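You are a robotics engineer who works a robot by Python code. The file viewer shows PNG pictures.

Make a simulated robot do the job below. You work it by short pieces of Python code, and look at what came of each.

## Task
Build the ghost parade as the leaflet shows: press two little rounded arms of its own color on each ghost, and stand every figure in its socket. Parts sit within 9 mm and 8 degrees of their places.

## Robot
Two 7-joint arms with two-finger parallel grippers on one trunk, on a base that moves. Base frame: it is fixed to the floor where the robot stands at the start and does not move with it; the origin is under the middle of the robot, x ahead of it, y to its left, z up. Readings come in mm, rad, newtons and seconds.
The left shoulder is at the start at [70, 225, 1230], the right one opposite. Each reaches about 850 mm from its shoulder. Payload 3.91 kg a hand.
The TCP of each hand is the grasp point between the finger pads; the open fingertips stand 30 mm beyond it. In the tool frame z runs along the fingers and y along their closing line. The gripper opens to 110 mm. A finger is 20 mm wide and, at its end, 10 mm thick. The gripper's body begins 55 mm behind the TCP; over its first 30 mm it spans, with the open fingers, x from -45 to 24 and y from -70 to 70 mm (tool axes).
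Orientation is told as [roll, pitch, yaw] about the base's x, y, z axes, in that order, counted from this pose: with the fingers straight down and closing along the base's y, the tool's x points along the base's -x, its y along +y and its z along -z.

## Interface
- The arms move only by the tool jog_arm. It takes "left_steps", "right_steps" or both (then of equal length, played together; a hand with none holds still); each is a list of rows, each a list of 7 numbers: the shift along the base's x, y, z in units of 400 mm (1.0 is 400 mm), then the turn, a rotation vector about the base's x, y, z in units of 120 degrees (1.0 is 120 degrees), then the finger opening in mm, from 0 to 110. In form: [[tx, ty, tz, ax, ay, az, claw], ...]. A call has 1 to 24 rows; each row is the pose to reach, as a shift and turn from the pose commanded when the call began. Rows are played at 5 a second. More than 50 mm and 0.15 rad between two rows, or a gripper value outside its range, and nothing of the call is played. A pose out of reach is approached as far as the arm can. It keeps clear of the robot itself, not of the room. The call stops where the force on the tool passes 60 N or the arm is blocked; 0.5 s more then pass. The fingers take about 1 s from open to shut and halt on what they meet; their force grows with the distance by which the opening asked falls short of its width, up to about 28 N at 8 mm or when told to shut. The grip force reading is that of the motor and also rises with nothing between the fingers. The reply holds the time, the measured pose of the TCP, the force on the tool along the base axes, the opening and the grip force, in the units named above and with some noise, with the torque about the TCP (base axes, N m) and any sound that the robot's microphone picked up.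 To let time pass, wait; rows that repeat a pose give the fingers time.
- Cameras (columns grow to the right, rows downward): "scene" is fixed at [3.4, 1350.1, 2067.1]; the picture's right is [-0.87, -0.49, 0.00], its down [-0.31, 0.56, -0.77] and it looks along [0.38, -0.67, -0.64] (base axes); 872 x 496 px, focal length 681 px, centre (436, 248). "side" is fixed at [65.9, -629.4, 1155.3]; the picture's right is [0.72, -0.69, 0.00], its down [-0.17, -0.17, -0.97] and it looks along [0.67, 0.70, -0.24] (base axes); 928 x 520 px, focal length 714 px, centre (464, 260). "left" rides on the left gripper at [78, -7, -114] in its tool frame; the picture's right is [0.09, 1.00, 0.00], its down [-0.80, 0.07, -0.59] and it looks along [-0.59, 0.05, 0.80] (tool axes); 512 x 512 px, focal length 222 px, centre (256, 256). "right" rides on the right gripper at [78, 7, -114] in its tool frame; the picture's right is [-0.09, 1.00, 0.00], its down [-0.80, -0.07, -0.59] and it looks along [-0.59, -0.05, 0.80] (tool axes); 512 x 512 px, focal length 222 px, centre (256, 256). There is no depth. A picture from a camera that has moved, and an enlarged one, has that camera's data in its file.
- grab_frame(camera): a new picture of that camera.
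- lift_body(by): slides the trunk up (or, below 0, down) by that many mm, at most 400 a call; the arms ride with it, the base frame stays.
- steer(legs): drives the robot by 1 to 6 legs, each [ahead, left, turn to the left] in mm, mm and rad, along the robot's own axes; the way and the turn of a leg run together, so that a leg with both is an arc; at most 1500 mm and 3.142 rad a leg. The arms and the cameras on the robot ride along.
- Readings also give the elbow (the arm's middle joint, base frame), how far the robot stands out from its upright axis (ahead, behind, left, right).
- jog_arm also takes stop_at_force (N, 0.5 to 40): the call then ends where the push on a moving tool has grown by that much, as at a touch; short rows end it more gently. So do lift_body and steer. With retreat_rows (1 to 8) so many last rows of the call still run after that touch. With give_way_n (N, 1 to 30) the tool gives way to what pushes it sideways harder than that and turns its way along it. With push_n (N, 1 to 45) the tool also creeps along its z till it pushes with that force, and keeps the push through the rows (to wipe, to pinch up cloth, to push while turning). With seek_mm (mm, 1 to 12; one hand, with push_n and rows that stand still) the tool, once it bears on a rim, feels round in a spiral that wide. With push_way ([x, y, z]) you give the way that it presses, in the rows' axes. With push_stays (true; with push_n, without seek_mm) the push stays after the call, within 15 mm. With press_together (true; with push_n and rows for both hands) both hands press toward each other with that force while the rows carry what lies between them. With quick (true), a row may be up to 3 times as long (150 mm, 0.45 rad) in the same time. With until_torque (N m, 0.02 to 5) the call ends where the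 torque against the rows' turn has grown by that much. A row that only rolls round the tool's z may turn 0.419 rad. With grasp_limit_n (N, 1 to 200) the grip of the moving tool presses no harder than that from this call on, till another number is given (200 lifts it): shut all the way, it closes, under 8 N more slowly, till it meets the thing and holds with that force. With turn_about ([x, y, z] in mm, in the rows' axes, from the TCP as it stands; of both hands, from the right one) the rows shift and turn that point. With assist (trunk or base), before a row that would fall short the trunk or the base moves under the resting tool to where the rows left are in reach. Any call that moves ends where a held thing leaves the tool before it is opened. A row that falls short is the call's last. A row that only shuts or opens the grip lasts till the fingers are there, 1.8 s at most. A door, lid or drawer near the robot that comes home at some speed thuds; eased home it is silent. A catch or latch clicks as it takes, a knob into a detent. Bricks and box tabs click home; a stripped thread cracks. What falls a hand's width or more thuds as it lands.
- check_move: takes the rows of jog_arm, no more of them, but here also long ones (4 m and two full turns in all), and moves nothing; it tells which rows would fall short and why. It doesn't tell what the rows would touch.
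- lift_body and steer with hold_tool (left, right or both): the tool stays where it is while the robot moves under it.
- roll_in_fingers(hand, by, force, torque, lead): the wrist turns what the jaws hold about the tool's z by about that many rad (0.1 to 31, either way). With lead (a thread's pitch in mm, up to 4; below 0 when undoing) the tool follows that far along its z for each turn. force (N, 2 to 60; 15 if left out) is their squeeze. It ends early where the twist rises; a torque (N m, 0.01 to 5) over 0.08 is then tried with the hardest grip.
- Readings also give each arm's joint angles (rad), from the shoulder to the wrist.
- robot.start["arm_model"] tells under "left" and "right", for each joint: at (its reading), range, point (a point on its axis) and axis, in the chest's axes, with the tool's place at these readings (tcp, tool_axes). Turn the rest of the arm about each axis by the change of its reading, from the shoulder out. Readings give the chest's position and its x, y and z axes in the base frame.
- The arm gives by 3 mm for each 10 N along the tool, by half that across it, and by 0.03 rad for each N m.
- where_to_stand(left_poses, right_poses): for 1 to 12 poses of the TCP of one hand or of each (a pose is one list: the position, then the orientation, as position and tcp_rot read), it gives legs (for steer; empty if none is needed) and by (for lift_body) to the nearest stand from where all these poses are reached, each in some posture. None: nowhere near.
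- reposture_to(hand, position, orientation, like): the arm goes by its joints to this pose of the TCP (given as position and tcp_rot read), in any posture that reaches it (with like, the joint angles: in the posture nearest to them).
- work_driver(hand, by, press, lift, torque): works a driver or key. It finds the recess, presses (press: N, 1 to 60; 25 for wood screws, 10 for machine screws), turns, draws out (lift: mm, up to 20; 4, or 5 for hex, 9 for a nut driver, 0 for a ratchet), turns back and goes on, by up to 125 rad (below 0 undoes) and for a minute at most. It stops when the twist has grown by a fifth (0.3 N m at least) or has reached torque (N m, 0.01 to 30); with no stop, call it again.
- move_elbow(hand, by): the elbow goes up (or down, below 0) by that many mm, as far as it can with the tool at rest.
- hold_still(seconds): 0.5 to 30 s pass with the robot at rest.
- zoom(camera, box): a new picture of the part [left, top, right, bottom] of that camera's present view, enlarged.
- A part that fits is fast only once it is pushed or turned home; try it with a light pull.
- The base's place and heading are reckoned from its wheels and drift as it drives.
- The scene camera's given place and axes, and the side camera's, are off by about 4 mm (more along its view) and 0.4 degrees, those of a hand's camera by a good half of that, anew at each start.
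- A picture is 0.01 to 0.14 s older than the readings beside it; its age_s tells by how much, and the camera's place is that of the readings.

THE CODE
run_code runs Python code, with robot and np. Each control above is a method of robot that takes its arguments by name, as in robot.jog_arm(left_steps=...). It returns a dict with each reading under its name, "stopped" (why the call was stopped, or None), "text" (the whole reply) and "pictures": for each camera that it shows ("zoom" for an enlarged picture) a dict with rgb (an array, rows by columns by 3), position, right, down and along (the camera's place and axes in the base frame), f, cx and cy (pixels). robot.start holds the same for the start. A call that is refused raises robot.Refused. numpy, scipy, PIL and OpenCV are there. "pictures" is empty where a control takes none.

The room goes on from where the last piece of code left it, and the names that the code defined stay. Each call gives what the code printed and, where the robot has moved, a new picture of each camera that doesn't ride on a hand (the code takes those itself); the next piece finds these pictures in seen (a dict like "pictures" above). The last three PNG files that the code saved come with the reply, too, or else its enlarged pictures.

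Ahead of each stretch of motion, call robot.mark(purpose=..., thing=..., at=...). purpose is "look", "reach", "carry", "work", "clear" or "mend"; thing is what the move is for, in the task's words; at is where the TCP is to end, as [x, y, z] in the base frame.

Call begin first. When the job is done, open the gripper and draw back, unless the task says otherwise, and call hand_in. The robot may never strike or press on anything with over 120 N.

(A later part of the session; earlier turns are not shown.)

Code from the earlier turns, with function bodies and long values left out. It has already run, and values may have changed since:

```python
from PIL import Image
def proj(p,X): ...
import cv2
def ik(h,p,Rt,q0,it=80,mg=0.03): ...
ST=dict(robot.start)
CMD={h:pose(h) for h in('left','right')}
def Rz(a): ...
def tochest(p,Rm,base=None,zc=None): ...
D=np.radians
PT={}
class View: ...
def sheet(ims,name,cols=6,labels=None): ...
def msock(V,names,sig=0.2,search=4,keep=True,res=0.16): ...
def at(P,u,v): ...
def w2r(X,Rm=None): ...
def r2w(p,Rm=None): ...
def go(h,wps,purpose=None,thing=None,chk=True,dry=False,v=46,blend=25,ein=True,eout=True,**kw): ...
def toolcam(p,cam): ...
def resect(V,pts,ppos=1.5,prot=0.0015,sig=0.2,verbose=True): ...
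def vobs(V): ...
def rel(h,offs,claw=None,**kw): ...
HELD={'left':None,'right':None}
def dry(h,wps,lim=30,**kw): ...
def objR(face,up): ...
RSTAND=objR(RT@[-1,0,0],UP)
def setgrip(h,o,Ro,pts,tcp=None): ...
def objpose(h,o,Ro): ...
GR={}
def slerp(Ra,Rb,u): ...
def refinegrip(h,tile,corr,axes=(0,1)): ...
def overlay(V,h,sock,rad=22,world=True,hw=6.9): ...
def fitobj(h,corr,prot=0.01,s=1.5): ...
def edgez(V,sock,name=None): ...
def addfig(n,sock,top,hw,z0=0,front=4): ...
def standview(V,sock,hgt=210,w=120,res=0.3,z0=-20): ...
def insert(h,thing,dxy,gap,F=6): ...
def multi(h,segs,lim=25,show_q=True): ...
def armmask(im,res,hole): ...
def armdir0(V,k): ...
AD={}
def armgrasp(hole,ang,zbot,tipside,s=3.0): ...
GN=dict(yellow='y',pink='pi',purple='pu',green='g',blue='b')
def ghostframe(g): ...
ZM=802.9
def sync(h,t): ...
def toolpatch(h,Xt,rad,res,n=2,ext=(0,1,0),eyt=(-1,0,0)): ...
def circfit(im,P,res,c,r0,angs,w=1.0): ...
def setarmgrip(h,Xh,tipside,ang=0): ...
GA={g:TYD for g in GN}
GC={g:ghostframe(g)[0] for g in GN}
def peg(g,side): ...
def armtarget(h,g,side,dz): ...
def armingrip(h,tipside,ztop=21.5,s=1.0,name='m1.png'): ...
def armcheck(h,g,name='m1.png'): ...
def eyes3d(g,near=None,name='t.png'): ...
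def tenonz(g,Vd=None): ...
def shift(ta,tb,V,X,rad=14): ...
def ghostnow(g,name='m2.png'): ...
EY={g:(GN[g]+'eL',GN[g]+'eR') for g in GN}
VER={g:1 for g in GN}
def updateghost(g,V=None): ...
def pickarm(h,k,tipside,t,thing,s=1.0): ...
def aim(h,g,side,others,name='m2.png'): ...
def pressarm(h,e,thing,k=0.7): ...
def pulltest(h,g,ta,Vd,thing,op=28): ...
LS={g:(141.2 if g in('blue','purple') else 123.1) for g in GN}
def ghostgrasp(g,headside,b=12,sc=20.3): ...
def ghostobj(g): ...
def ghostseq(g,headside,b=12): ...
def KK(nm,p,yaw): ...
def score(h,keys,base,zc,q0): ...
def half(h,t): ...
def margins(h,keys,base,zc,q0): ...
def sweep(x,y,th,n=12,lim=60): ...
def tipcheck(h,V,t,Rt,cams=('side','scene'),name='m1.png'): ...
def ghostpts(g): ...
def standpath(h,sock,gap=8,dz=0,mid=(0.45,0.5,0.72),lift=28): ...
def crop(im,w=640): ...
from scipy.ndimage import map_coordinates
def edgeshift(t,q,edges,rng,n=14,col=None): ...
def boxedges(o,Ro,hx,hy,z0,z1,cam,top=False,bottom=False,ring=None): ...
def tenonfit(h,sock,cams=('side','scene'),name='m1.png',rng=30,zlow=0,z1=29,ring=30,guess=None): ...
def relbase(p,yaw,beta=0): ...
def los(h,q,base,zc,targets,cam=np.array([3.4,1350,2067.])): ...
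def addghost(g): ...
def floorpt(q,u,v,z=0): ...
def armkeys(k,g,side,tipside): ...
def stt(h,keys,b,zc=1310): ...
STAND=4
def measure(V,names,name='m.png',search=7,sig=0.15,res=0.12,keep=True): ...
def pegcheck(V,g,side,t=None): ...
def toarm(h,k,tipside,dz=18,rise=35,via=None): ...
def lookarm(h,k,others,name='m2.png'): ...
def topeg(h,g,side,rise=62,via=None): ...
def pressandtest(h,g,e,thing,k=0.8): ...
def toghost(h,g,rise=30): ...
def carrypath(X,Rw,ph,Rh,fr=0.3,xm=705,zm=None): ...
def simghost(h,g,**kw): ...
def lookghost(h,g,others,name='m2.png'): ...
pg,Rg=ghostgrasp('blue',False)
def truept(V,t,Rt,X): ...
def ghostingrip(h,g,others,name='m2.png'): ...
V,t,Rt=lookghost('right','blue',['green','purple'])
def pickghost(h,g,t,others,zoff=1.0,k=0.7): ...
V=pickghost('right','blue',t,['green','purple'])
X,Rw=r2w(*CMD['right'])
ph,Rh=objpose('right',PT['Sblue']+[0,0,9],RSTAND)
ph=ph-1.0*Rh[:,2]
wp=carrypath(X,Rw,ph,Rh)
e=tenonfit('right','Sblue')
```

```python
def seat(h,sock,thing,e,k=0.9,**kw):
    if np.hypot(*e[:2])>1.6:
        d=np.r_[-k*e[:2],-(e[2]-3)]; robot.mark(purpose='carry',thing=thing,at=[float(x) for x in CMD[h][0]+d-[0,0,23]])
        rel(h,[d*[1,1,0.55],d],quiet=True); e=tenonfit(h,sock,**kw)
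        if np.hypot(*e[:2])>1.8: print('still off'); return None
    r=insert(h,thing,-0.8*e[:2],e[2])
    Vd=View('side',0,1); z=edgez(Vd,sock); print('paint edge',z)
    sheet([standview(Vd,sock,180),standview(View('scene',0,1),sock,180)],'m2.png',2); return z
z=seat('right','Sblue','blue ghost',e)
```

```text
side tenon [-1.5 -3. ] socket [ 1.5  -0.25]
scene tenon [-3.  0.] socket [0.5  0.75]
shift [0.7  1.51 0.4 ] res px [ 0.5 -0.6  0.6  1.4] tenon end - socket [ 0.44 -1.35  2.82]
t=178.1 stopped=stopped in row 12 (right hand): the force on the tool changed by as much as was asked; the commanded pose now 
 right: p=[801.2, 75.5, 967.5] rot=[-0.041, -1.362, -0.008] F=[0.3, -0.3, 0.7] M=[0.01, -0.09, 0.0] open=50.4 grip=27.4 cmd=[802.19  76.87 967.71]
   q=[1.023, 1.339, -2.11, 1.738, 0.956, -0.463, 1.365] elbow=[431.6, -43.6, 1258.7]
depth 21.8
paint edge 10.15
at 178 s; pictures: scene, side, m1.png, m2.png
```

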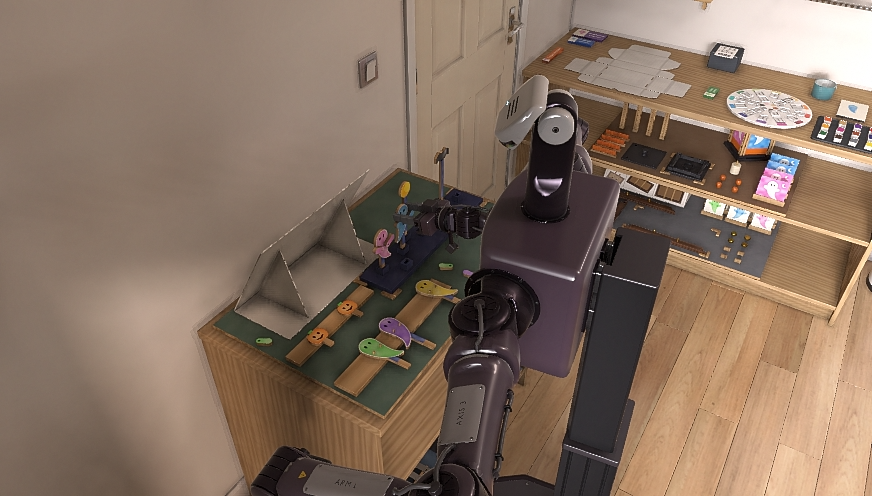

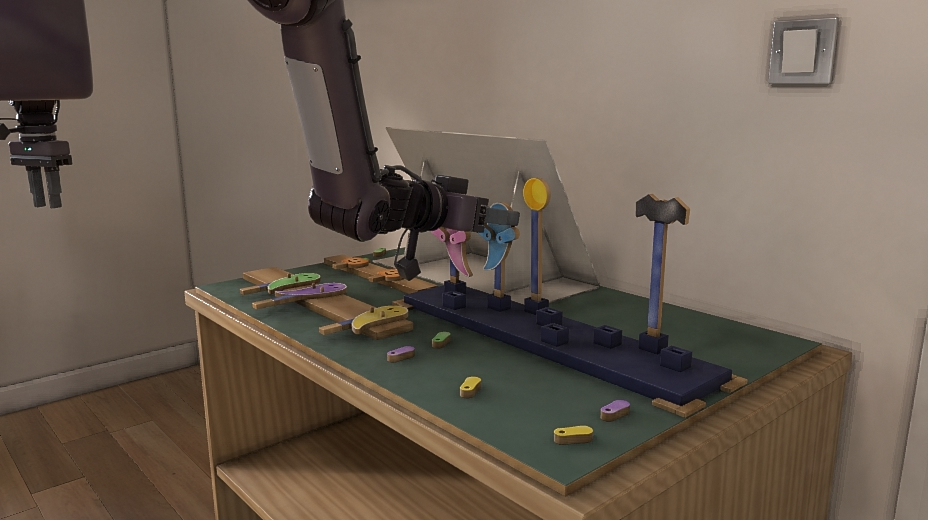

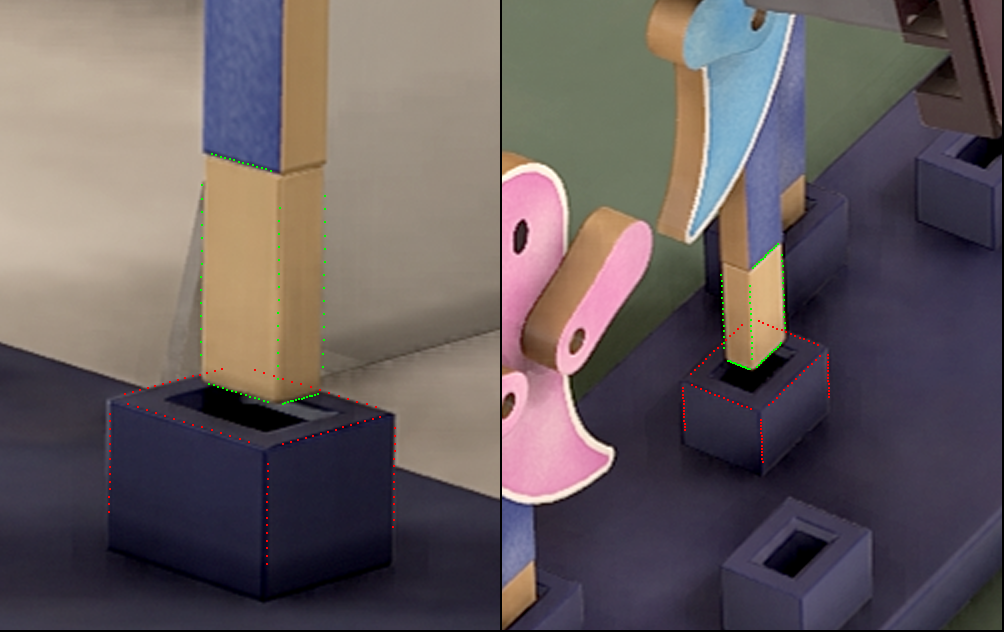

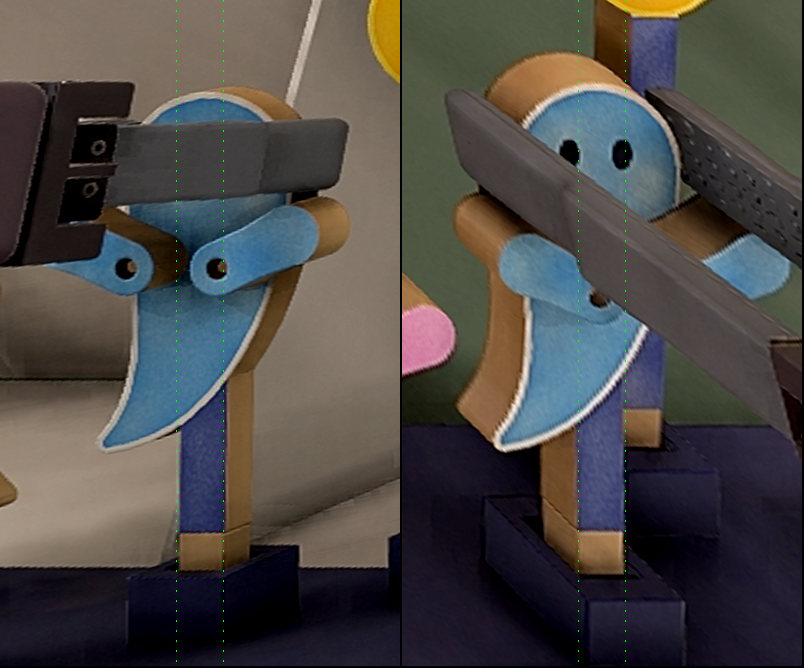

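```python
def release(h,g,thing,op=63):
    X,Rw=r2w(*CMD[h]); robot.mark(purpose='clear',thing=thing,at=[float(x) for x in w2r(X-Rw[:,2]*55)])
    rel(h,[[0,0,0]],op,quiet=True); HELD[h]=None
    if g: addghost(g)
def fromsock(h,k,tipside,dz=18):
    X,Rw=r2w(*CMD[h]); pg,Rg=armgrasp(PT[k],AD[k],ZM+2.3,tipside,1.0)
    return [(X-Rw[:,2]*60+[0,0,4],Rw,63,25),(pg+[8,0,75],Rg,30,40),(pg+[0,0,dz],Rg,28)]
release('right','blue','blue ghost')
wp=fromsock('right','yellowA',False); pl=dry('right',wp,25)
q=ST['right_joint angles']
for x in pl[::2]:
    q,er=ik('right',*tochest(x[0],x[1]),q,mg=0.005); print(r2w(x[0]).round(),q,round(er,3))
Vd=View('side',0,1); print(edgez(Vd,'Sblue')); sheet([standview(Vd,'Sblue',180),standview(View('scene',0,1),'Sblue',180)],'m2.png',2)
```

```text
14 every row is in reach
  rows 14 clear: {'fing-bluearms': (8, 0), 'fing-bluehead': (9, 0), 'fing-cab': (21, 13)} q_end [ 0.99  1.56 -1.69  1.48 -0.87  0.05  1.13]
[774.  81. 974.] [ 1.01  1.37 -2.12  1.8   0.99 -0.47  1.32] 0.0
[719.  61. 974.] [ 1.07  1.64 -2.14  1.99  0.73 -0.35  1.29] 0.0
[693.  29. 960.] [ 1.12  1.82 -2.01  2.01  0.22 -0.23  1.34] 0.0
[668.  -3. 946.] [ 1.13  1.87 -1.85  1.96 -0.21 -0.11  1.35] 0.0
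[642. -35. 931.] [ 1.11  1.83 -1.71  1.84 -0.58 -0.02  1.3 ] 0.0
[616. -67. 917.] [ 1.08  1.72 -1.62  1.66 -0.91  0.04  1.19] 0.0
[597. -82. 867.] [ 1.02  1.58 -1.68  1.5  -0.92  0.05  1.13] 0.0
9.75
at 179 s; pictures: scene, side, m2.png
```

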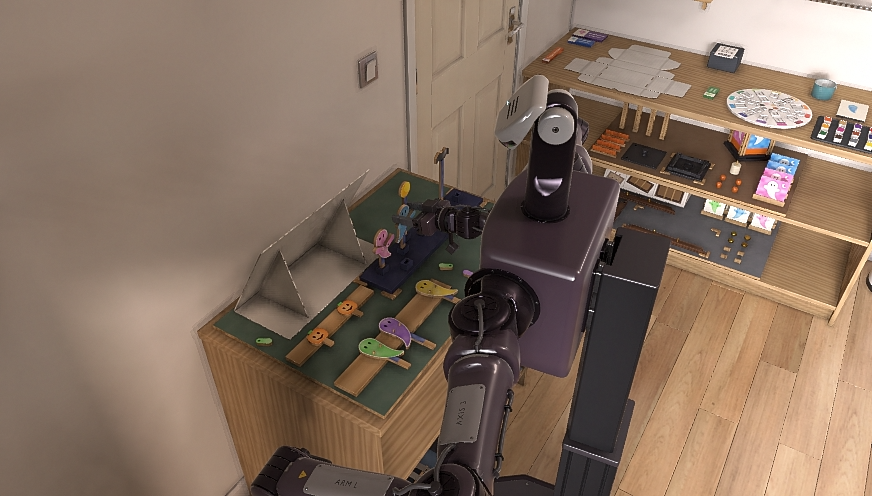

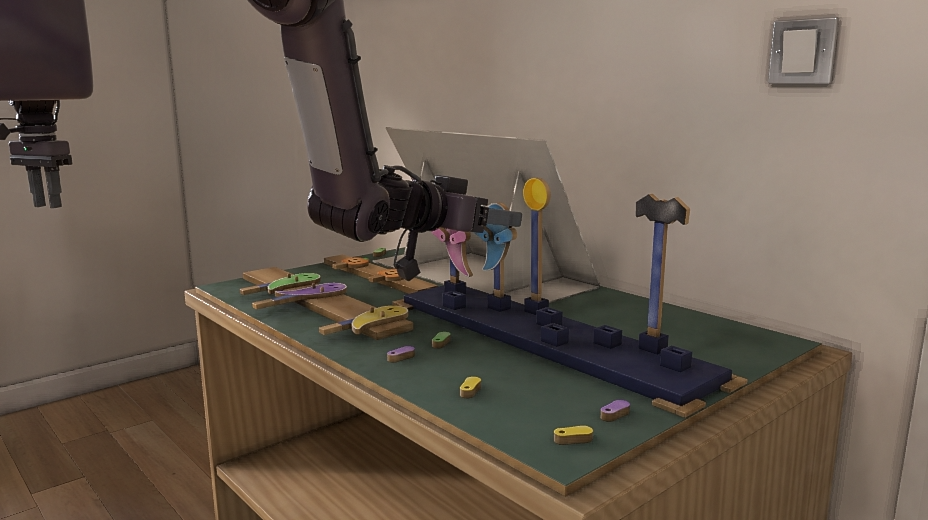

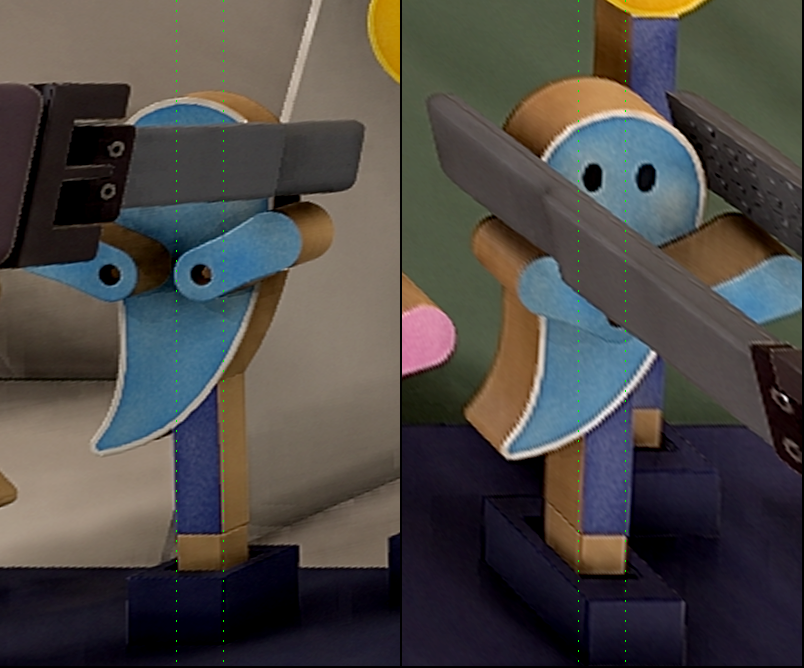

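```python
r=go('right',wp,'reach','yellow arm')
V,t,ok=lookarm('right','yellowA',['yellowB','purpleA','greenA','purpleB'])
Vs=View('scene',0,1); o=measure(Vs,list(EY['yellow']),'t.png',7,keep=False)
```

```text
t=183.1 stopped=
 right: p=[600.3, -85.9, 852.3] rot=[0.001, 0.005, 0.472] F=[0.0, 1.0, 0.8] M=[0.04, -0.01, -0.01] open=28.6 grip=0.2 cmd=[601.05 -84.45 853.2 ]
   q=[0.887, 1.578, -1.585, 1.491, -0.876, 0.054, 1.129] elbow=[381.5, -58.9, 1299.3]
right {'yellowA': [0.6, 0.6], 'yellowB': [0.7, -0.3], 'purpleB': [1.1, -0.5]}
using ['yellowA', 'yellowB', 'purpleB']
resect d [-0.31 -0.78  0.47] [ 0.02  0.02 -0.  ] rms 0.34 tcp [594.37 -82.38 852.  ] cmd [595.5  -82.05 853.2 ] read [594.76 -83.5  852.3 ] rot vs cmd [-0.06  0.18  0.09]
direction 28.0 mapped 27.221725073700398
scene {'yeL': [0.1, 0.1], 'yeR': [0.1, 0.1]}
at 183 s; pictures: scene, side, m2.png, m1.png, t.png
```

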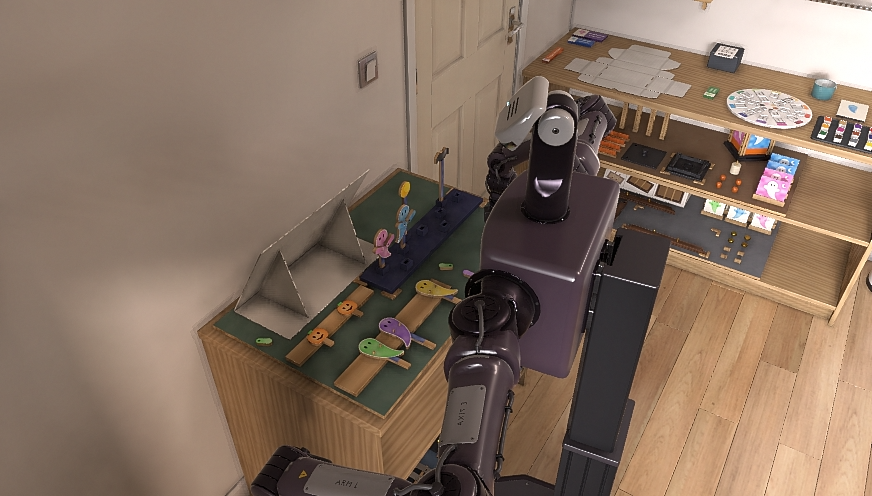

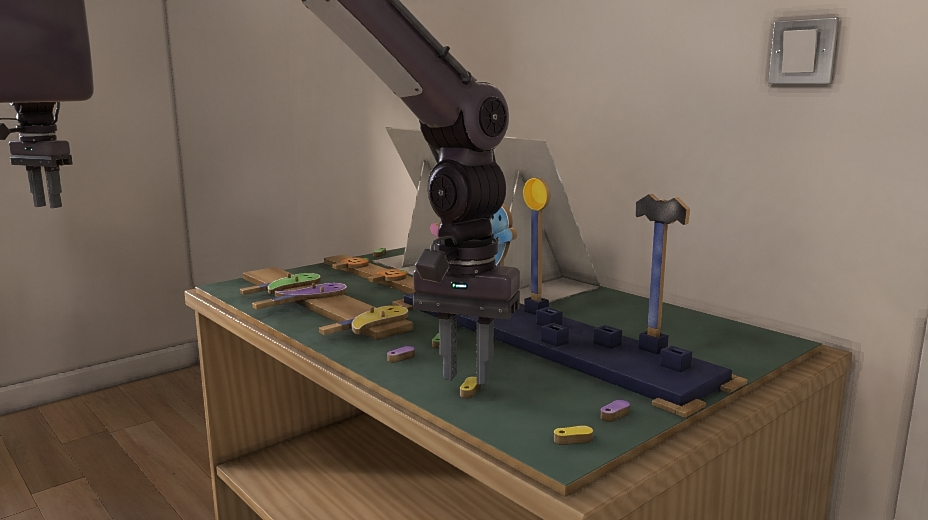

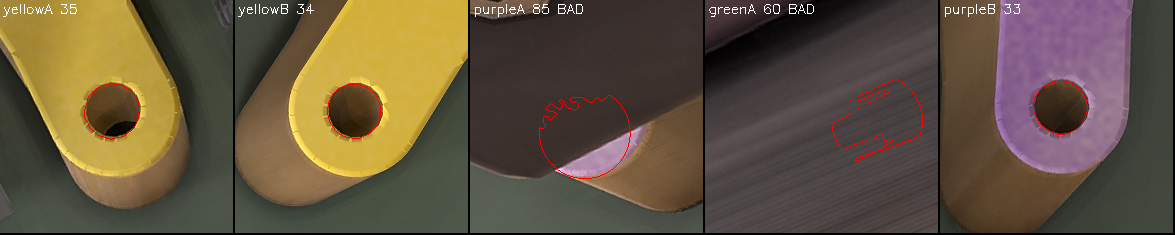

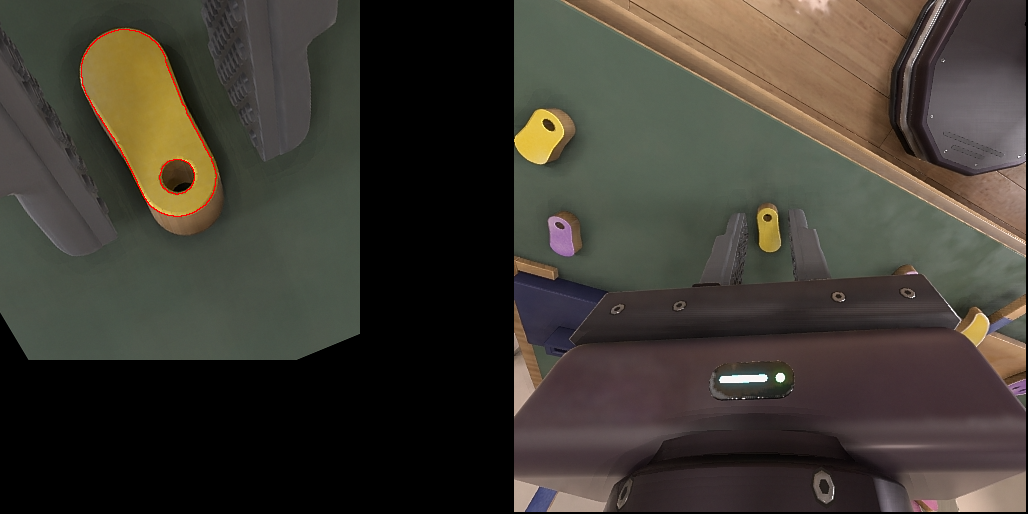

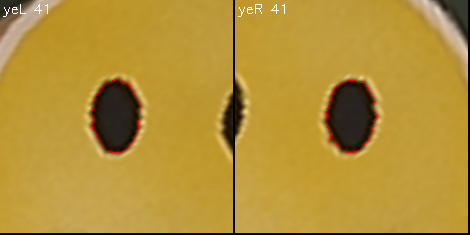

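```python
Xh=pickarm('right','yellowA',False,half('right',t),'yellow arm')
assert 14<ST['right_opening']<17 and np.hypot(*Xh[:2])<3
wp=topeg('right','yellow',1,50); dry('right',wp,25)
r=go('right',wp,'carry','yellow arm')
V,t,e=aim('right','yellow',1,['purpleA','greenA'])
Image.fromarray(V.p['rgb']).resize((700,700)).save('m3.png')
```

```text
t=185.0 stopped=
 right: p=[600.9, -86.2, 834.5] rot=[0.001, 0.005, 0.472] F=[0.6, -0.1, -0.4] M=[0.01, 0.0, -0.03] open=15.1 grip=28.4 cmd=[601.05 -84.45 835.2 ]
   q=[0.86, 1.538, -1.602, 1.447, -0.833, 0.061, 1.129] elbow=[387.3, -55.1, 1292.1]
hole [-1.02  1.25 21.5 ] 3.27 hub [-0.42  0.52 21.5 ] 7.68 tip [-24.07   0.19  21.5 ] 8.68 L 40.02 z from size 21.4 ang 2.6 -> [-1.    1.25 21.47]
9 every row is in reach
  rows 9 clear: {'held-lying': (4, 8), 'fing-lying': (5, 8), 'held-cab': (24, 0)} q_end [ 1.01  1.11 -1.49  1.76 -1.2  -0.31  1.14]
t=187.2 stopped=
 right: p=[672.9, 187.5, 868.3] rot=[-0.003, -0.001, 1.105] F=[-0.3, -0.2, -0.5] M=[0.04, -0.01, 0.0] open=15.3 grip=28.1 cmd=[673.47 187.77 867.36]
   q=[1.058, 1.126, -1.552, 1.787, -1.166, -0.307, 1.155] elbow=[489.0, -8.7, 1243.6]
right {'yeR': [0.6, -0.2], 'greenA': [0.4, -0.2]}
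using ['yeR', 'greenA']
resect d [ 0.49 -0.06  0.01] [ 0.01  0.02 -0.04] rms 0.3 tcp [664.88 191.72 868.26] cmd [666.39 190.58 867.36] read [665.82 190.3  868.3 ] rot vs cmd [ 0.06 -0.19 -0.05]
hole - peg [-1.4   1.18 13.9 ] arm angle 64.9 tilt [0.19 0.06]
at 187 s; pictures: scene, side, m1.png, m2.png, m3.png
```

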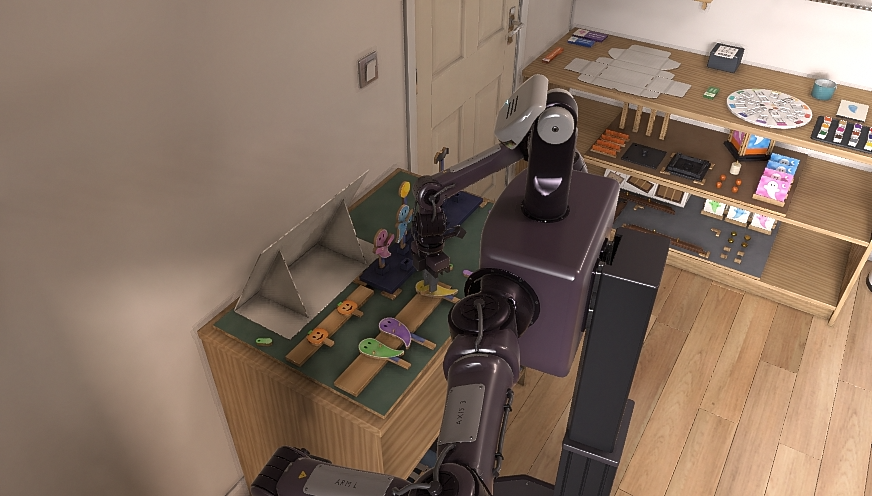

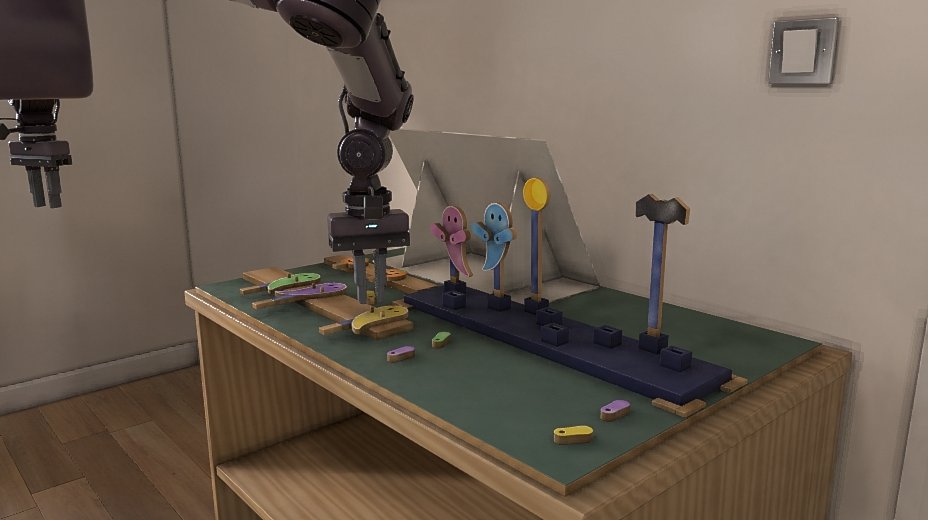

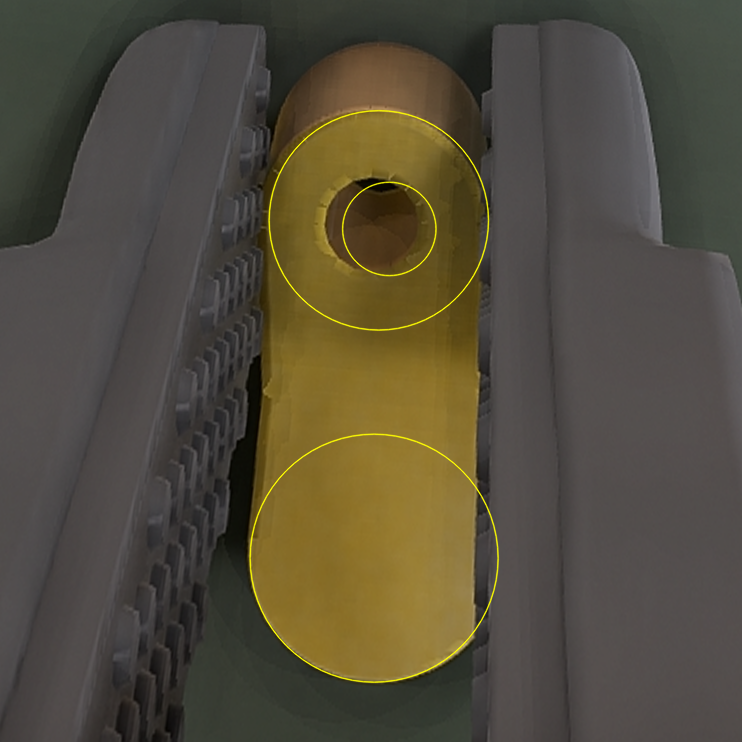

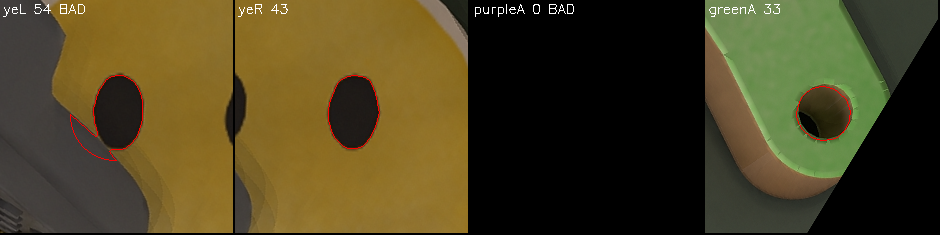

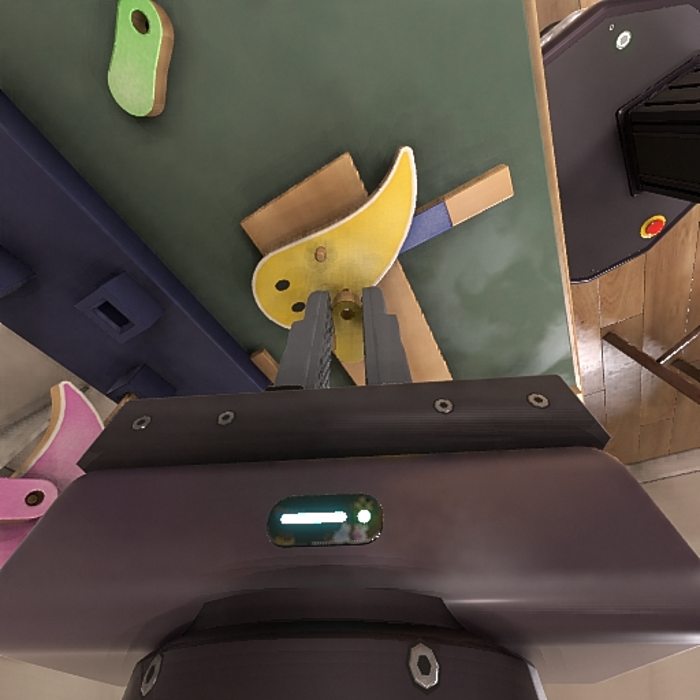

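```python
def holefind(im,P,res,c0):
    """centre of the hole by the strongest round colour step, over a grid of centres"""
    lab=cv2.GaussianBlur(cv2.cvtColor(im,cv2.COLOR_RGB2LAB).astype(np.float32),(0,0),1.2); a=np.linspace(0,6.283,36,endpoint=False); best=(-1,None)
    g=np.arange(-3/res,3/res,2.0); GX,GY=np.meshgrid(c0[0]+g,c0[1]+g)
    def ring(r): return np.stack([map_coordinates(lab[...,k],[GY[...,None]+r/res*np.sin(a),GX[...,None]+r/res*np.cos(a)],order=1) for k in range(3)],-1)
    s=np.sqrt(np.linalg.norm((ring(3.5)-ring(2.95))*[0.5,1,1],axis=-1)).mean(-1); i=np.unravel_index(s.argmax(),s.shape)
    return at(P,GX[i],GY[i])
def armingrip(h,tipside,ztop=21.5,s=1.0,name='m1.png'):
    sg=1 if tipside else -1; res=0.07
    im,P=toolpatch(h,[sg*(12-s),0,ztop],26,res); im0=im.copy()
    def px(X): return np.array([(X[1]-P[0,0,1])/res,(P[0,0,0]-X[0])/res])
    Xh=holefind(im0,P,res,px([-sg*s,0]))
    a0=-np.pi/2*sg; out=[]
    for c,r0,angs,w in((Xh,3.25,np.linspace(0,6.283,40,endpoint=False),0.25),(Xh,8.05,a0+np.pi+np.linspace(-1.25,1.25,40),0.45),(Xh+[sg*23.2,0,0],9.05,a0+np.linspace(-1.4,1.4,40),0.9)):
        i2=im0.copy(); out.append(circfit(i2,P,res,px(c),r0,angs,w)); m=(i2!=im0).any(2); im[m]=i2[m]
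    (Xh2,rh),(Xb,rb),(Xt,rt)=out
    Image.fromarray(im).save(name); d=Xt-Xh2; Ltot=np.linalg.norm(Xt-Xb)+rb+rt; sc_=Ltot/40.0
    c=toolcam(dict(),h)['position']; z2=c[2]+(ztop-c[2])/sc_; zz=(z2*2+ztop)/3 if abs(z2-ztop)<3 else ztop
    Xc=(Xh2+Xh)/2
    Xn=c+(Xc-c)*(zz-c[2])/(ztop-c[2]); ang=np.degrees(np.arctan2(d[1]*sg,d[0]*sg))
    print('hole',Xh,Xh2,round(rh,2),'hub',Xb,round(rb,2),'tip',Xt,round(rt,2),'L',round(Ltot,2),'z from size',round(z2,1),'ang',round(ang,1),'->',Xn)
    return Xn,ang
Xh,ang=armingrip('right',False); setarmgrip('right',Xh,False,ang*0.5)
def aim(h,g,side,others,name='m2.png'):
    V=View(h,STAND); names=list(EY[g])+[k for x in others for k in (EY[x] if x in EY else [x])]
    o=measure(V,[k for k in names if k[0]!='S'],name,4,0.15,keep=False)
    o.update(msock(V,[k for k in names if k[0]=='S'],search=3,keep=False)[1])
    med=np.median([o[k]-PT[k] for k in o],0); good=[k for k in o if np.linalg.norm(o[k]-PT[k]-med)<1.3]
    print('using',good)
    for k in good: V.obs(k,o[k],0.1 if k in EY[g] else 0.25)
    t,Rt=resect(V,vobs(V)); a,Ra=GR[h]; e=t+Rt@a-peg(g,side); dirw=Rt@Ra[:,0]
    print('hole - peg',e,'arm angle',round(np.degrees(np.arctan2(dirw[1],dirw[0]))-GA[g],1),'tilt',np.degrees(Rt[:2,2]))
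    return V,t,e
V,t,e=aim('right','yellow',1,['greenA','Spk1'])
sheet([pegcheck(V,'yellow',-1),pegcheck(V,'yellow',1)],'m3.png',2)
```

```text
hole [-0.58  0.05 21.5 ] [-0.73  0.05 21.5 ] 3.26 hub [-0.77  0.01 21.5 ] 8.01 tip [-23.93  -0.34  21.5 ] 8.93 L 40.11 z from size 21.1 ang 1.0 -> [-0.51  0.06 21.25]
right {'yeR': [0.6, -0.2], 'greenA': [0.4, -0.2]}
right {'Spk1': [0.5, -0.1]}
using ['yeR', 'greenA', 'Spk1']
resect d [ 0.43 -0.11  0.04] [-0.    0.   -0.01] rms 0.5 tcp [664.96 191.68 868.23] cmd [666.39 190.58 867.36] read [665.82 190.3  868.3 ] rot vs cmd [ 0.07 -0.2  -0.08]
hole - peg [-0.47  0.17 14.09] arm angle 65.8 tilt [0.2  0.07]
at 187 s; pictures: m1.png, m2.png, m3.png
```

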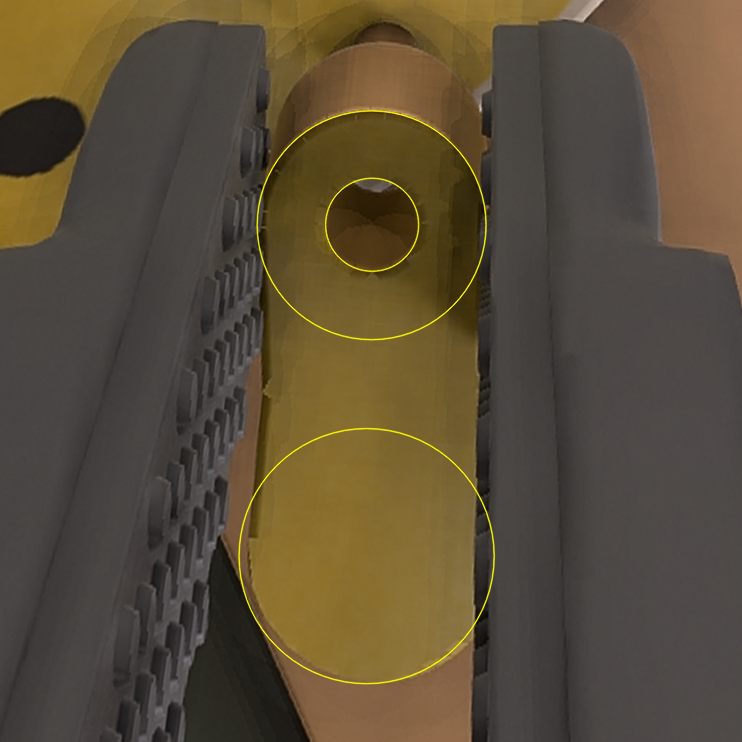

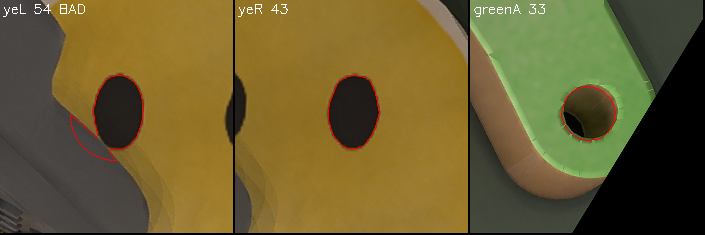

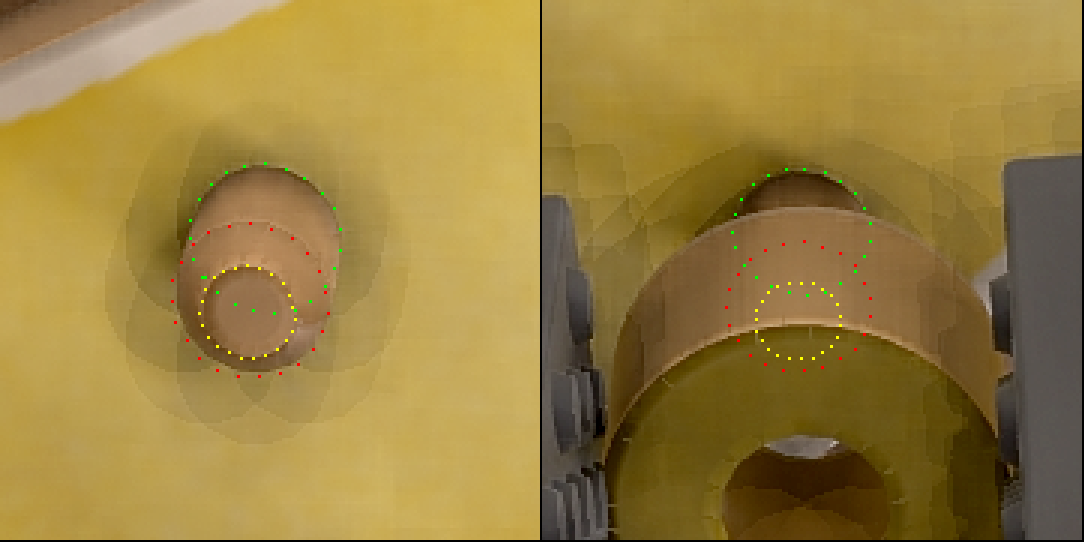

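```python
ok=pressandtest('right','yellow',e,'yellow arm'); print(ok)
if ok:
    wp=toarm('right','yellowB',True); dry('right',wp,25)
```

```text
t=190.0 stopped=stopped in row 10 (right hand): the force on the tool changed by as much as was asked; the commanded pose now 
 right: p=[672.5, 186.5, 855.1] rot=[-0.006, -0.008, 1.109] F=[0.1, 0.9, 1.8] M=[0.04, -0.03, 0.01] open=15.3 grip=28.0 cmd=[673.84 187.63 854.76]
   q=[1.03, 1.114, -1.559, 1.752, -1.124, -0.314, 1.124] elbow=[495.0, -6.9, 1238.8]
  EXTRA: ['heard: snap']
went down 13.6 of 14.1
pull: tenon moved (right, up) [-0.3  2.2] F [-0.3, 0.2, -0.3]
set down F [0.4, 0.4, -1.5]
True
14 every row is in reach
  rows 14 clear: {'fing-lying': (16, 0), 'fing-cab': (21, 13)} q_end [ 0.93  1.38 -1.71  0.81 -0.89  0.41 -1.32]
at 193 s; pictures: scene, side, m1.png
```

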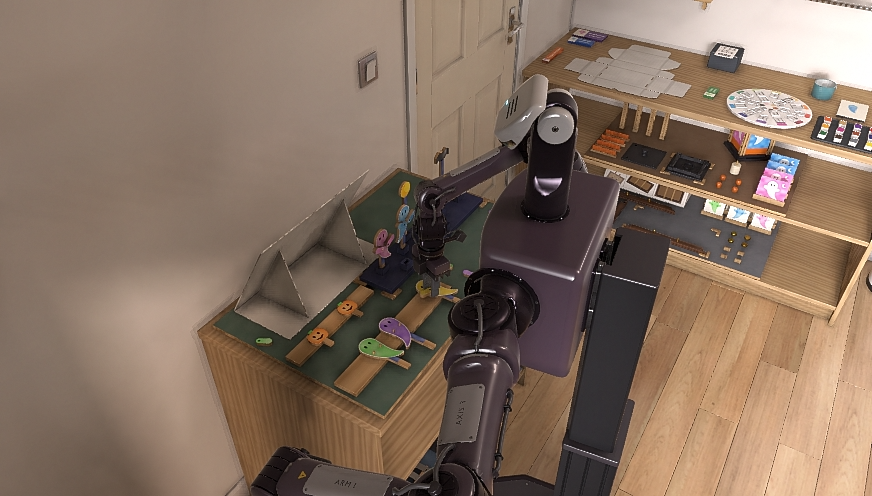

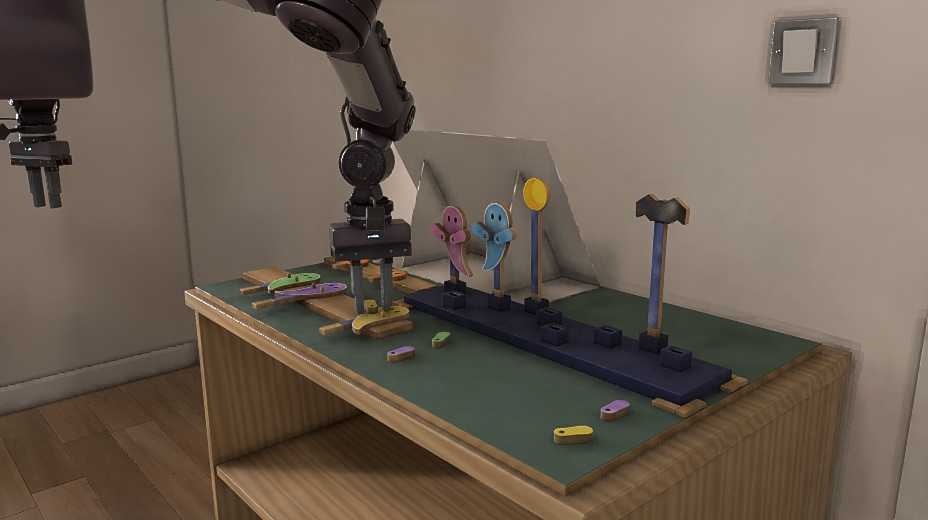

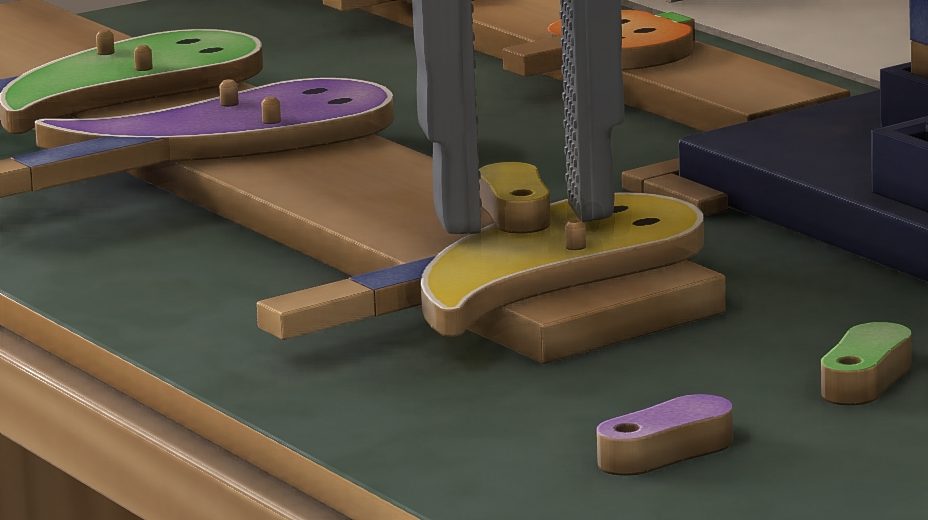

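```python
r=go('right',wp,'reach','yellow arm')
V,t,ok=lookarm('right','yellowB',['purpleB'])
updateghost('yellow')
```

```text
t=196.8 stopped=
 right: p=[591.7, -231.9, 851.1] rot=[-0.004, -0.005, 2.567] F=[0.6, 0.0, 0.5] M=[-0.02, 0.01, -0.03] open=28.2 grip=0.0 cmd=[ 593.44 -229.13  853.2 ]
   q=[0.915, 1.386, -1.707, 0.796, -0.885, 0.429, -1.328] elbow=[422.1, -42.9, 1267.6]
right {'yellowB': [-0.6, -1.4], 'purpleB': [-0.9, -1.5]}
using ['yellowB', 'purpleB']
resect d [-1.49  0.46 -0.43] [ 0.01  0.   -0.04] rms 0.34 tcp [ 586.   -227.68  850.18] cmd [ 588.71 -226.77  853.2 ] read [ 586.99 -229.55  851.1 ] rot vs cmd [0.45 0.16 0.12]
direction -38.8 mapped -32.6965099219352
scene {'yeL': [0.1, -1.4], 'yeR': [0.1, -1.4]}
moved [ 0.04 -1.46  0.02]
yellow [694.31 175.77 822.91] eyes angle -2.7 stick angle -2.86
at 197 s; pictures: scene, side, m2.png, m1.png, t.png
```

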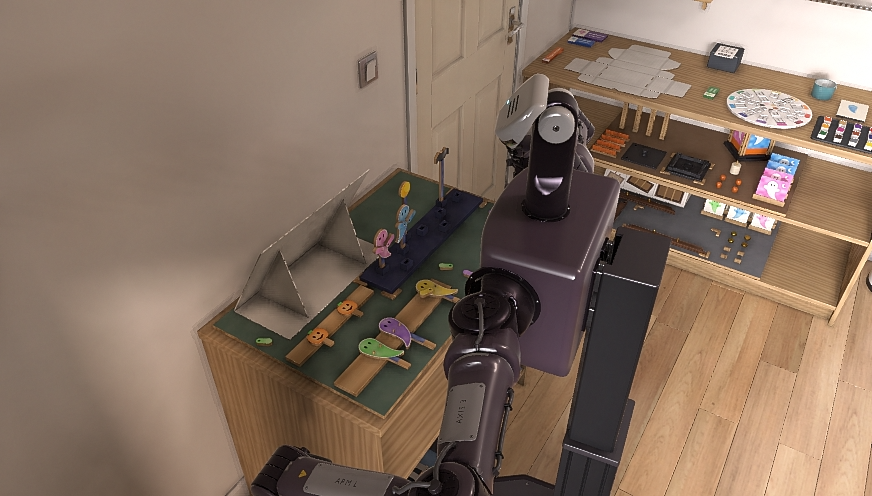

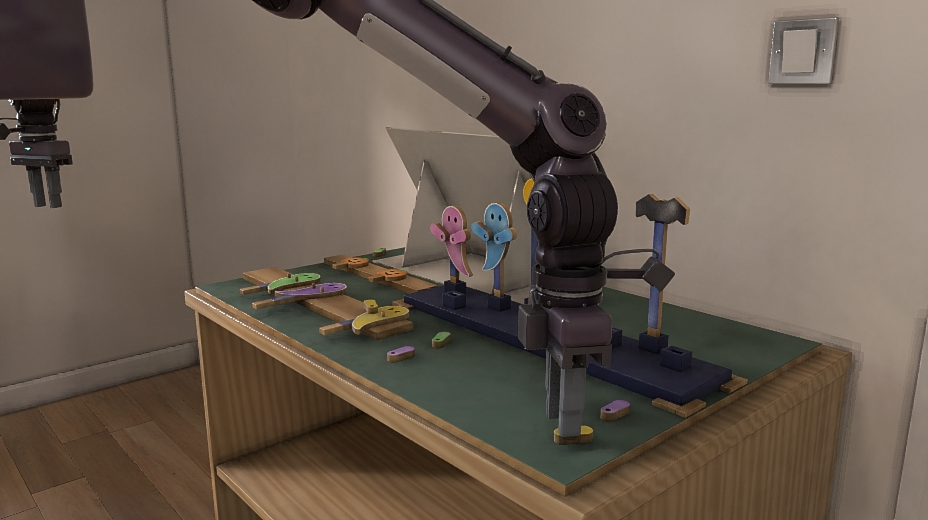

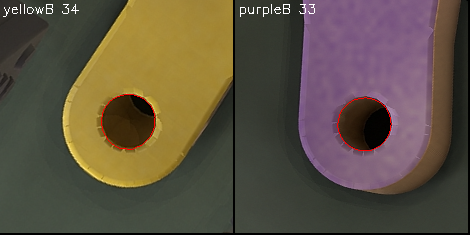

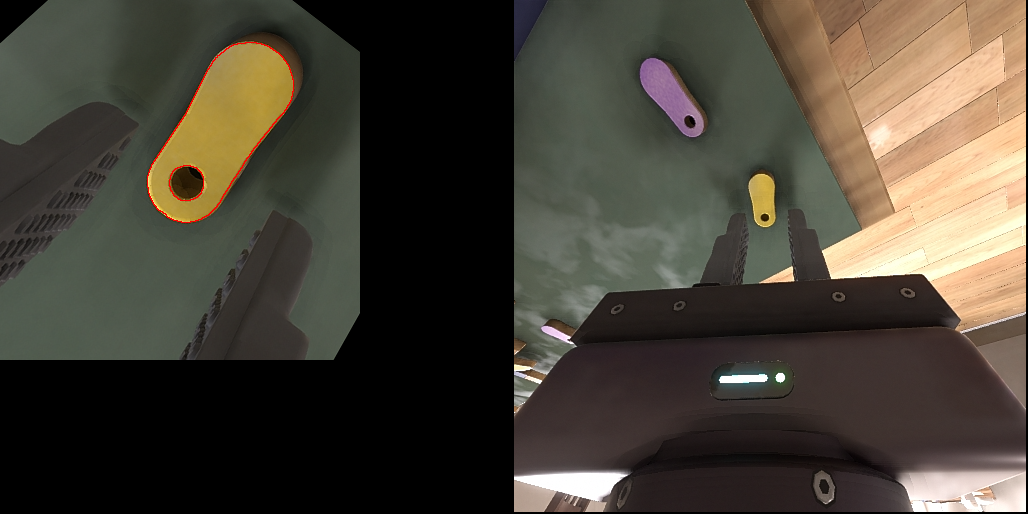

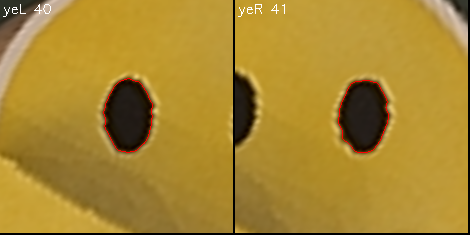

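```python
def part(h,t,k=0.7): c=r2w(CMD[h][0]); return c+k*(t-c)
Xh=pickarm('right','yellowB',True,part('right',t),'yellow arm')
assert 14<ST['right_opening']<17 and np.hypot(*Xh[:2])<3.5
wp=topeg('right','yellow',-1,55); dry('right',wp,25)
r=go('right',wp,'carry','yellow arm')
V,t,e=aim('right','yellow',-1,['greenA','purpleA','Spk1'])
Image.fromarray(V.p['rgb']).resize((700,700)).save('m3.png')
```

```text
t=198.6 stopped=
 right: p=[594.6, -230.3, 835.5] rot=[-0.005, -0.009, 2.568] F=[0.9, 0.5, 0.2] M=[0.0, 0.01, -0.01] open=15.2 grip=27.9 cmd=[ 593.44 -229.13  835.2 ]
   q=[0.878, 1.333, -1.714, 0.735, -0.848, 0.459, -1.312] elbow=[430.5, -38.5, 1253.8]
hole [-0.49  0.05 21.5 ] [-0.47  0.12 21.5 ] 3.24 hub [-0.45  0.12 21.5 ] 7.95 tip [22.24  0.17 21.5 ] 9.14 L 39.79 z from size 22.2 ang 0.1 -> [-0.75  0.05 21.98]
12 every row is in reach
  rows 12 clear: {'held-lying': (4, 11), 'fing-lying': (6, 11), 'held-cab': (23, 0), 'fing-cab': (25, 0)} q_end [ 1.06  1.17 -1.57  1.76 -1.15 -0.27  0.24]
t=202.0 stopped=
 right: p=[674.8, 157.5, 869.3] rot=[-0.005, -0.007, 1.956] F=[-0.6, -0.5, 0.7] M=[0.01, -0.02, -0.03] open=15.1 grip=27.9 cmd=[671.73 160.27 867.89]
   q=[1.068, 1.194, -1.566, 1.77, -1.134, -0.258, 0.225] elbow=[475.9, -20.7, 1251.7]
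right {'y2eL': [-0.2, 1.0], 'y2eR': [-0.2, 1.0], 'greenA': [-0.1, 0.8], 'purpleA': [-0.2, 0.9]}
right {'Spk1': [-0.2, 1.1]}
using ['y2eL', 'y2eR', 'greenA', 'purpleA', 'Spk1']
resect d [ 0.12 -0.87 -0.52] [-0.02 -0.03  0.04] rms 0.43 tcp [666.08 161.81 868.52] cmd [664.8  163.07 867.89] read [667.89 160.32 869.3 ] rot vs cmd [ 0.59 -0.13  0.13]
hole - peg [ 1.34 -0.94 13.63] arm angle -64.9 tilt [0.13 0.59]
at 202 s; pictures: scene, side, m1.png, m2.png, m3.png
```

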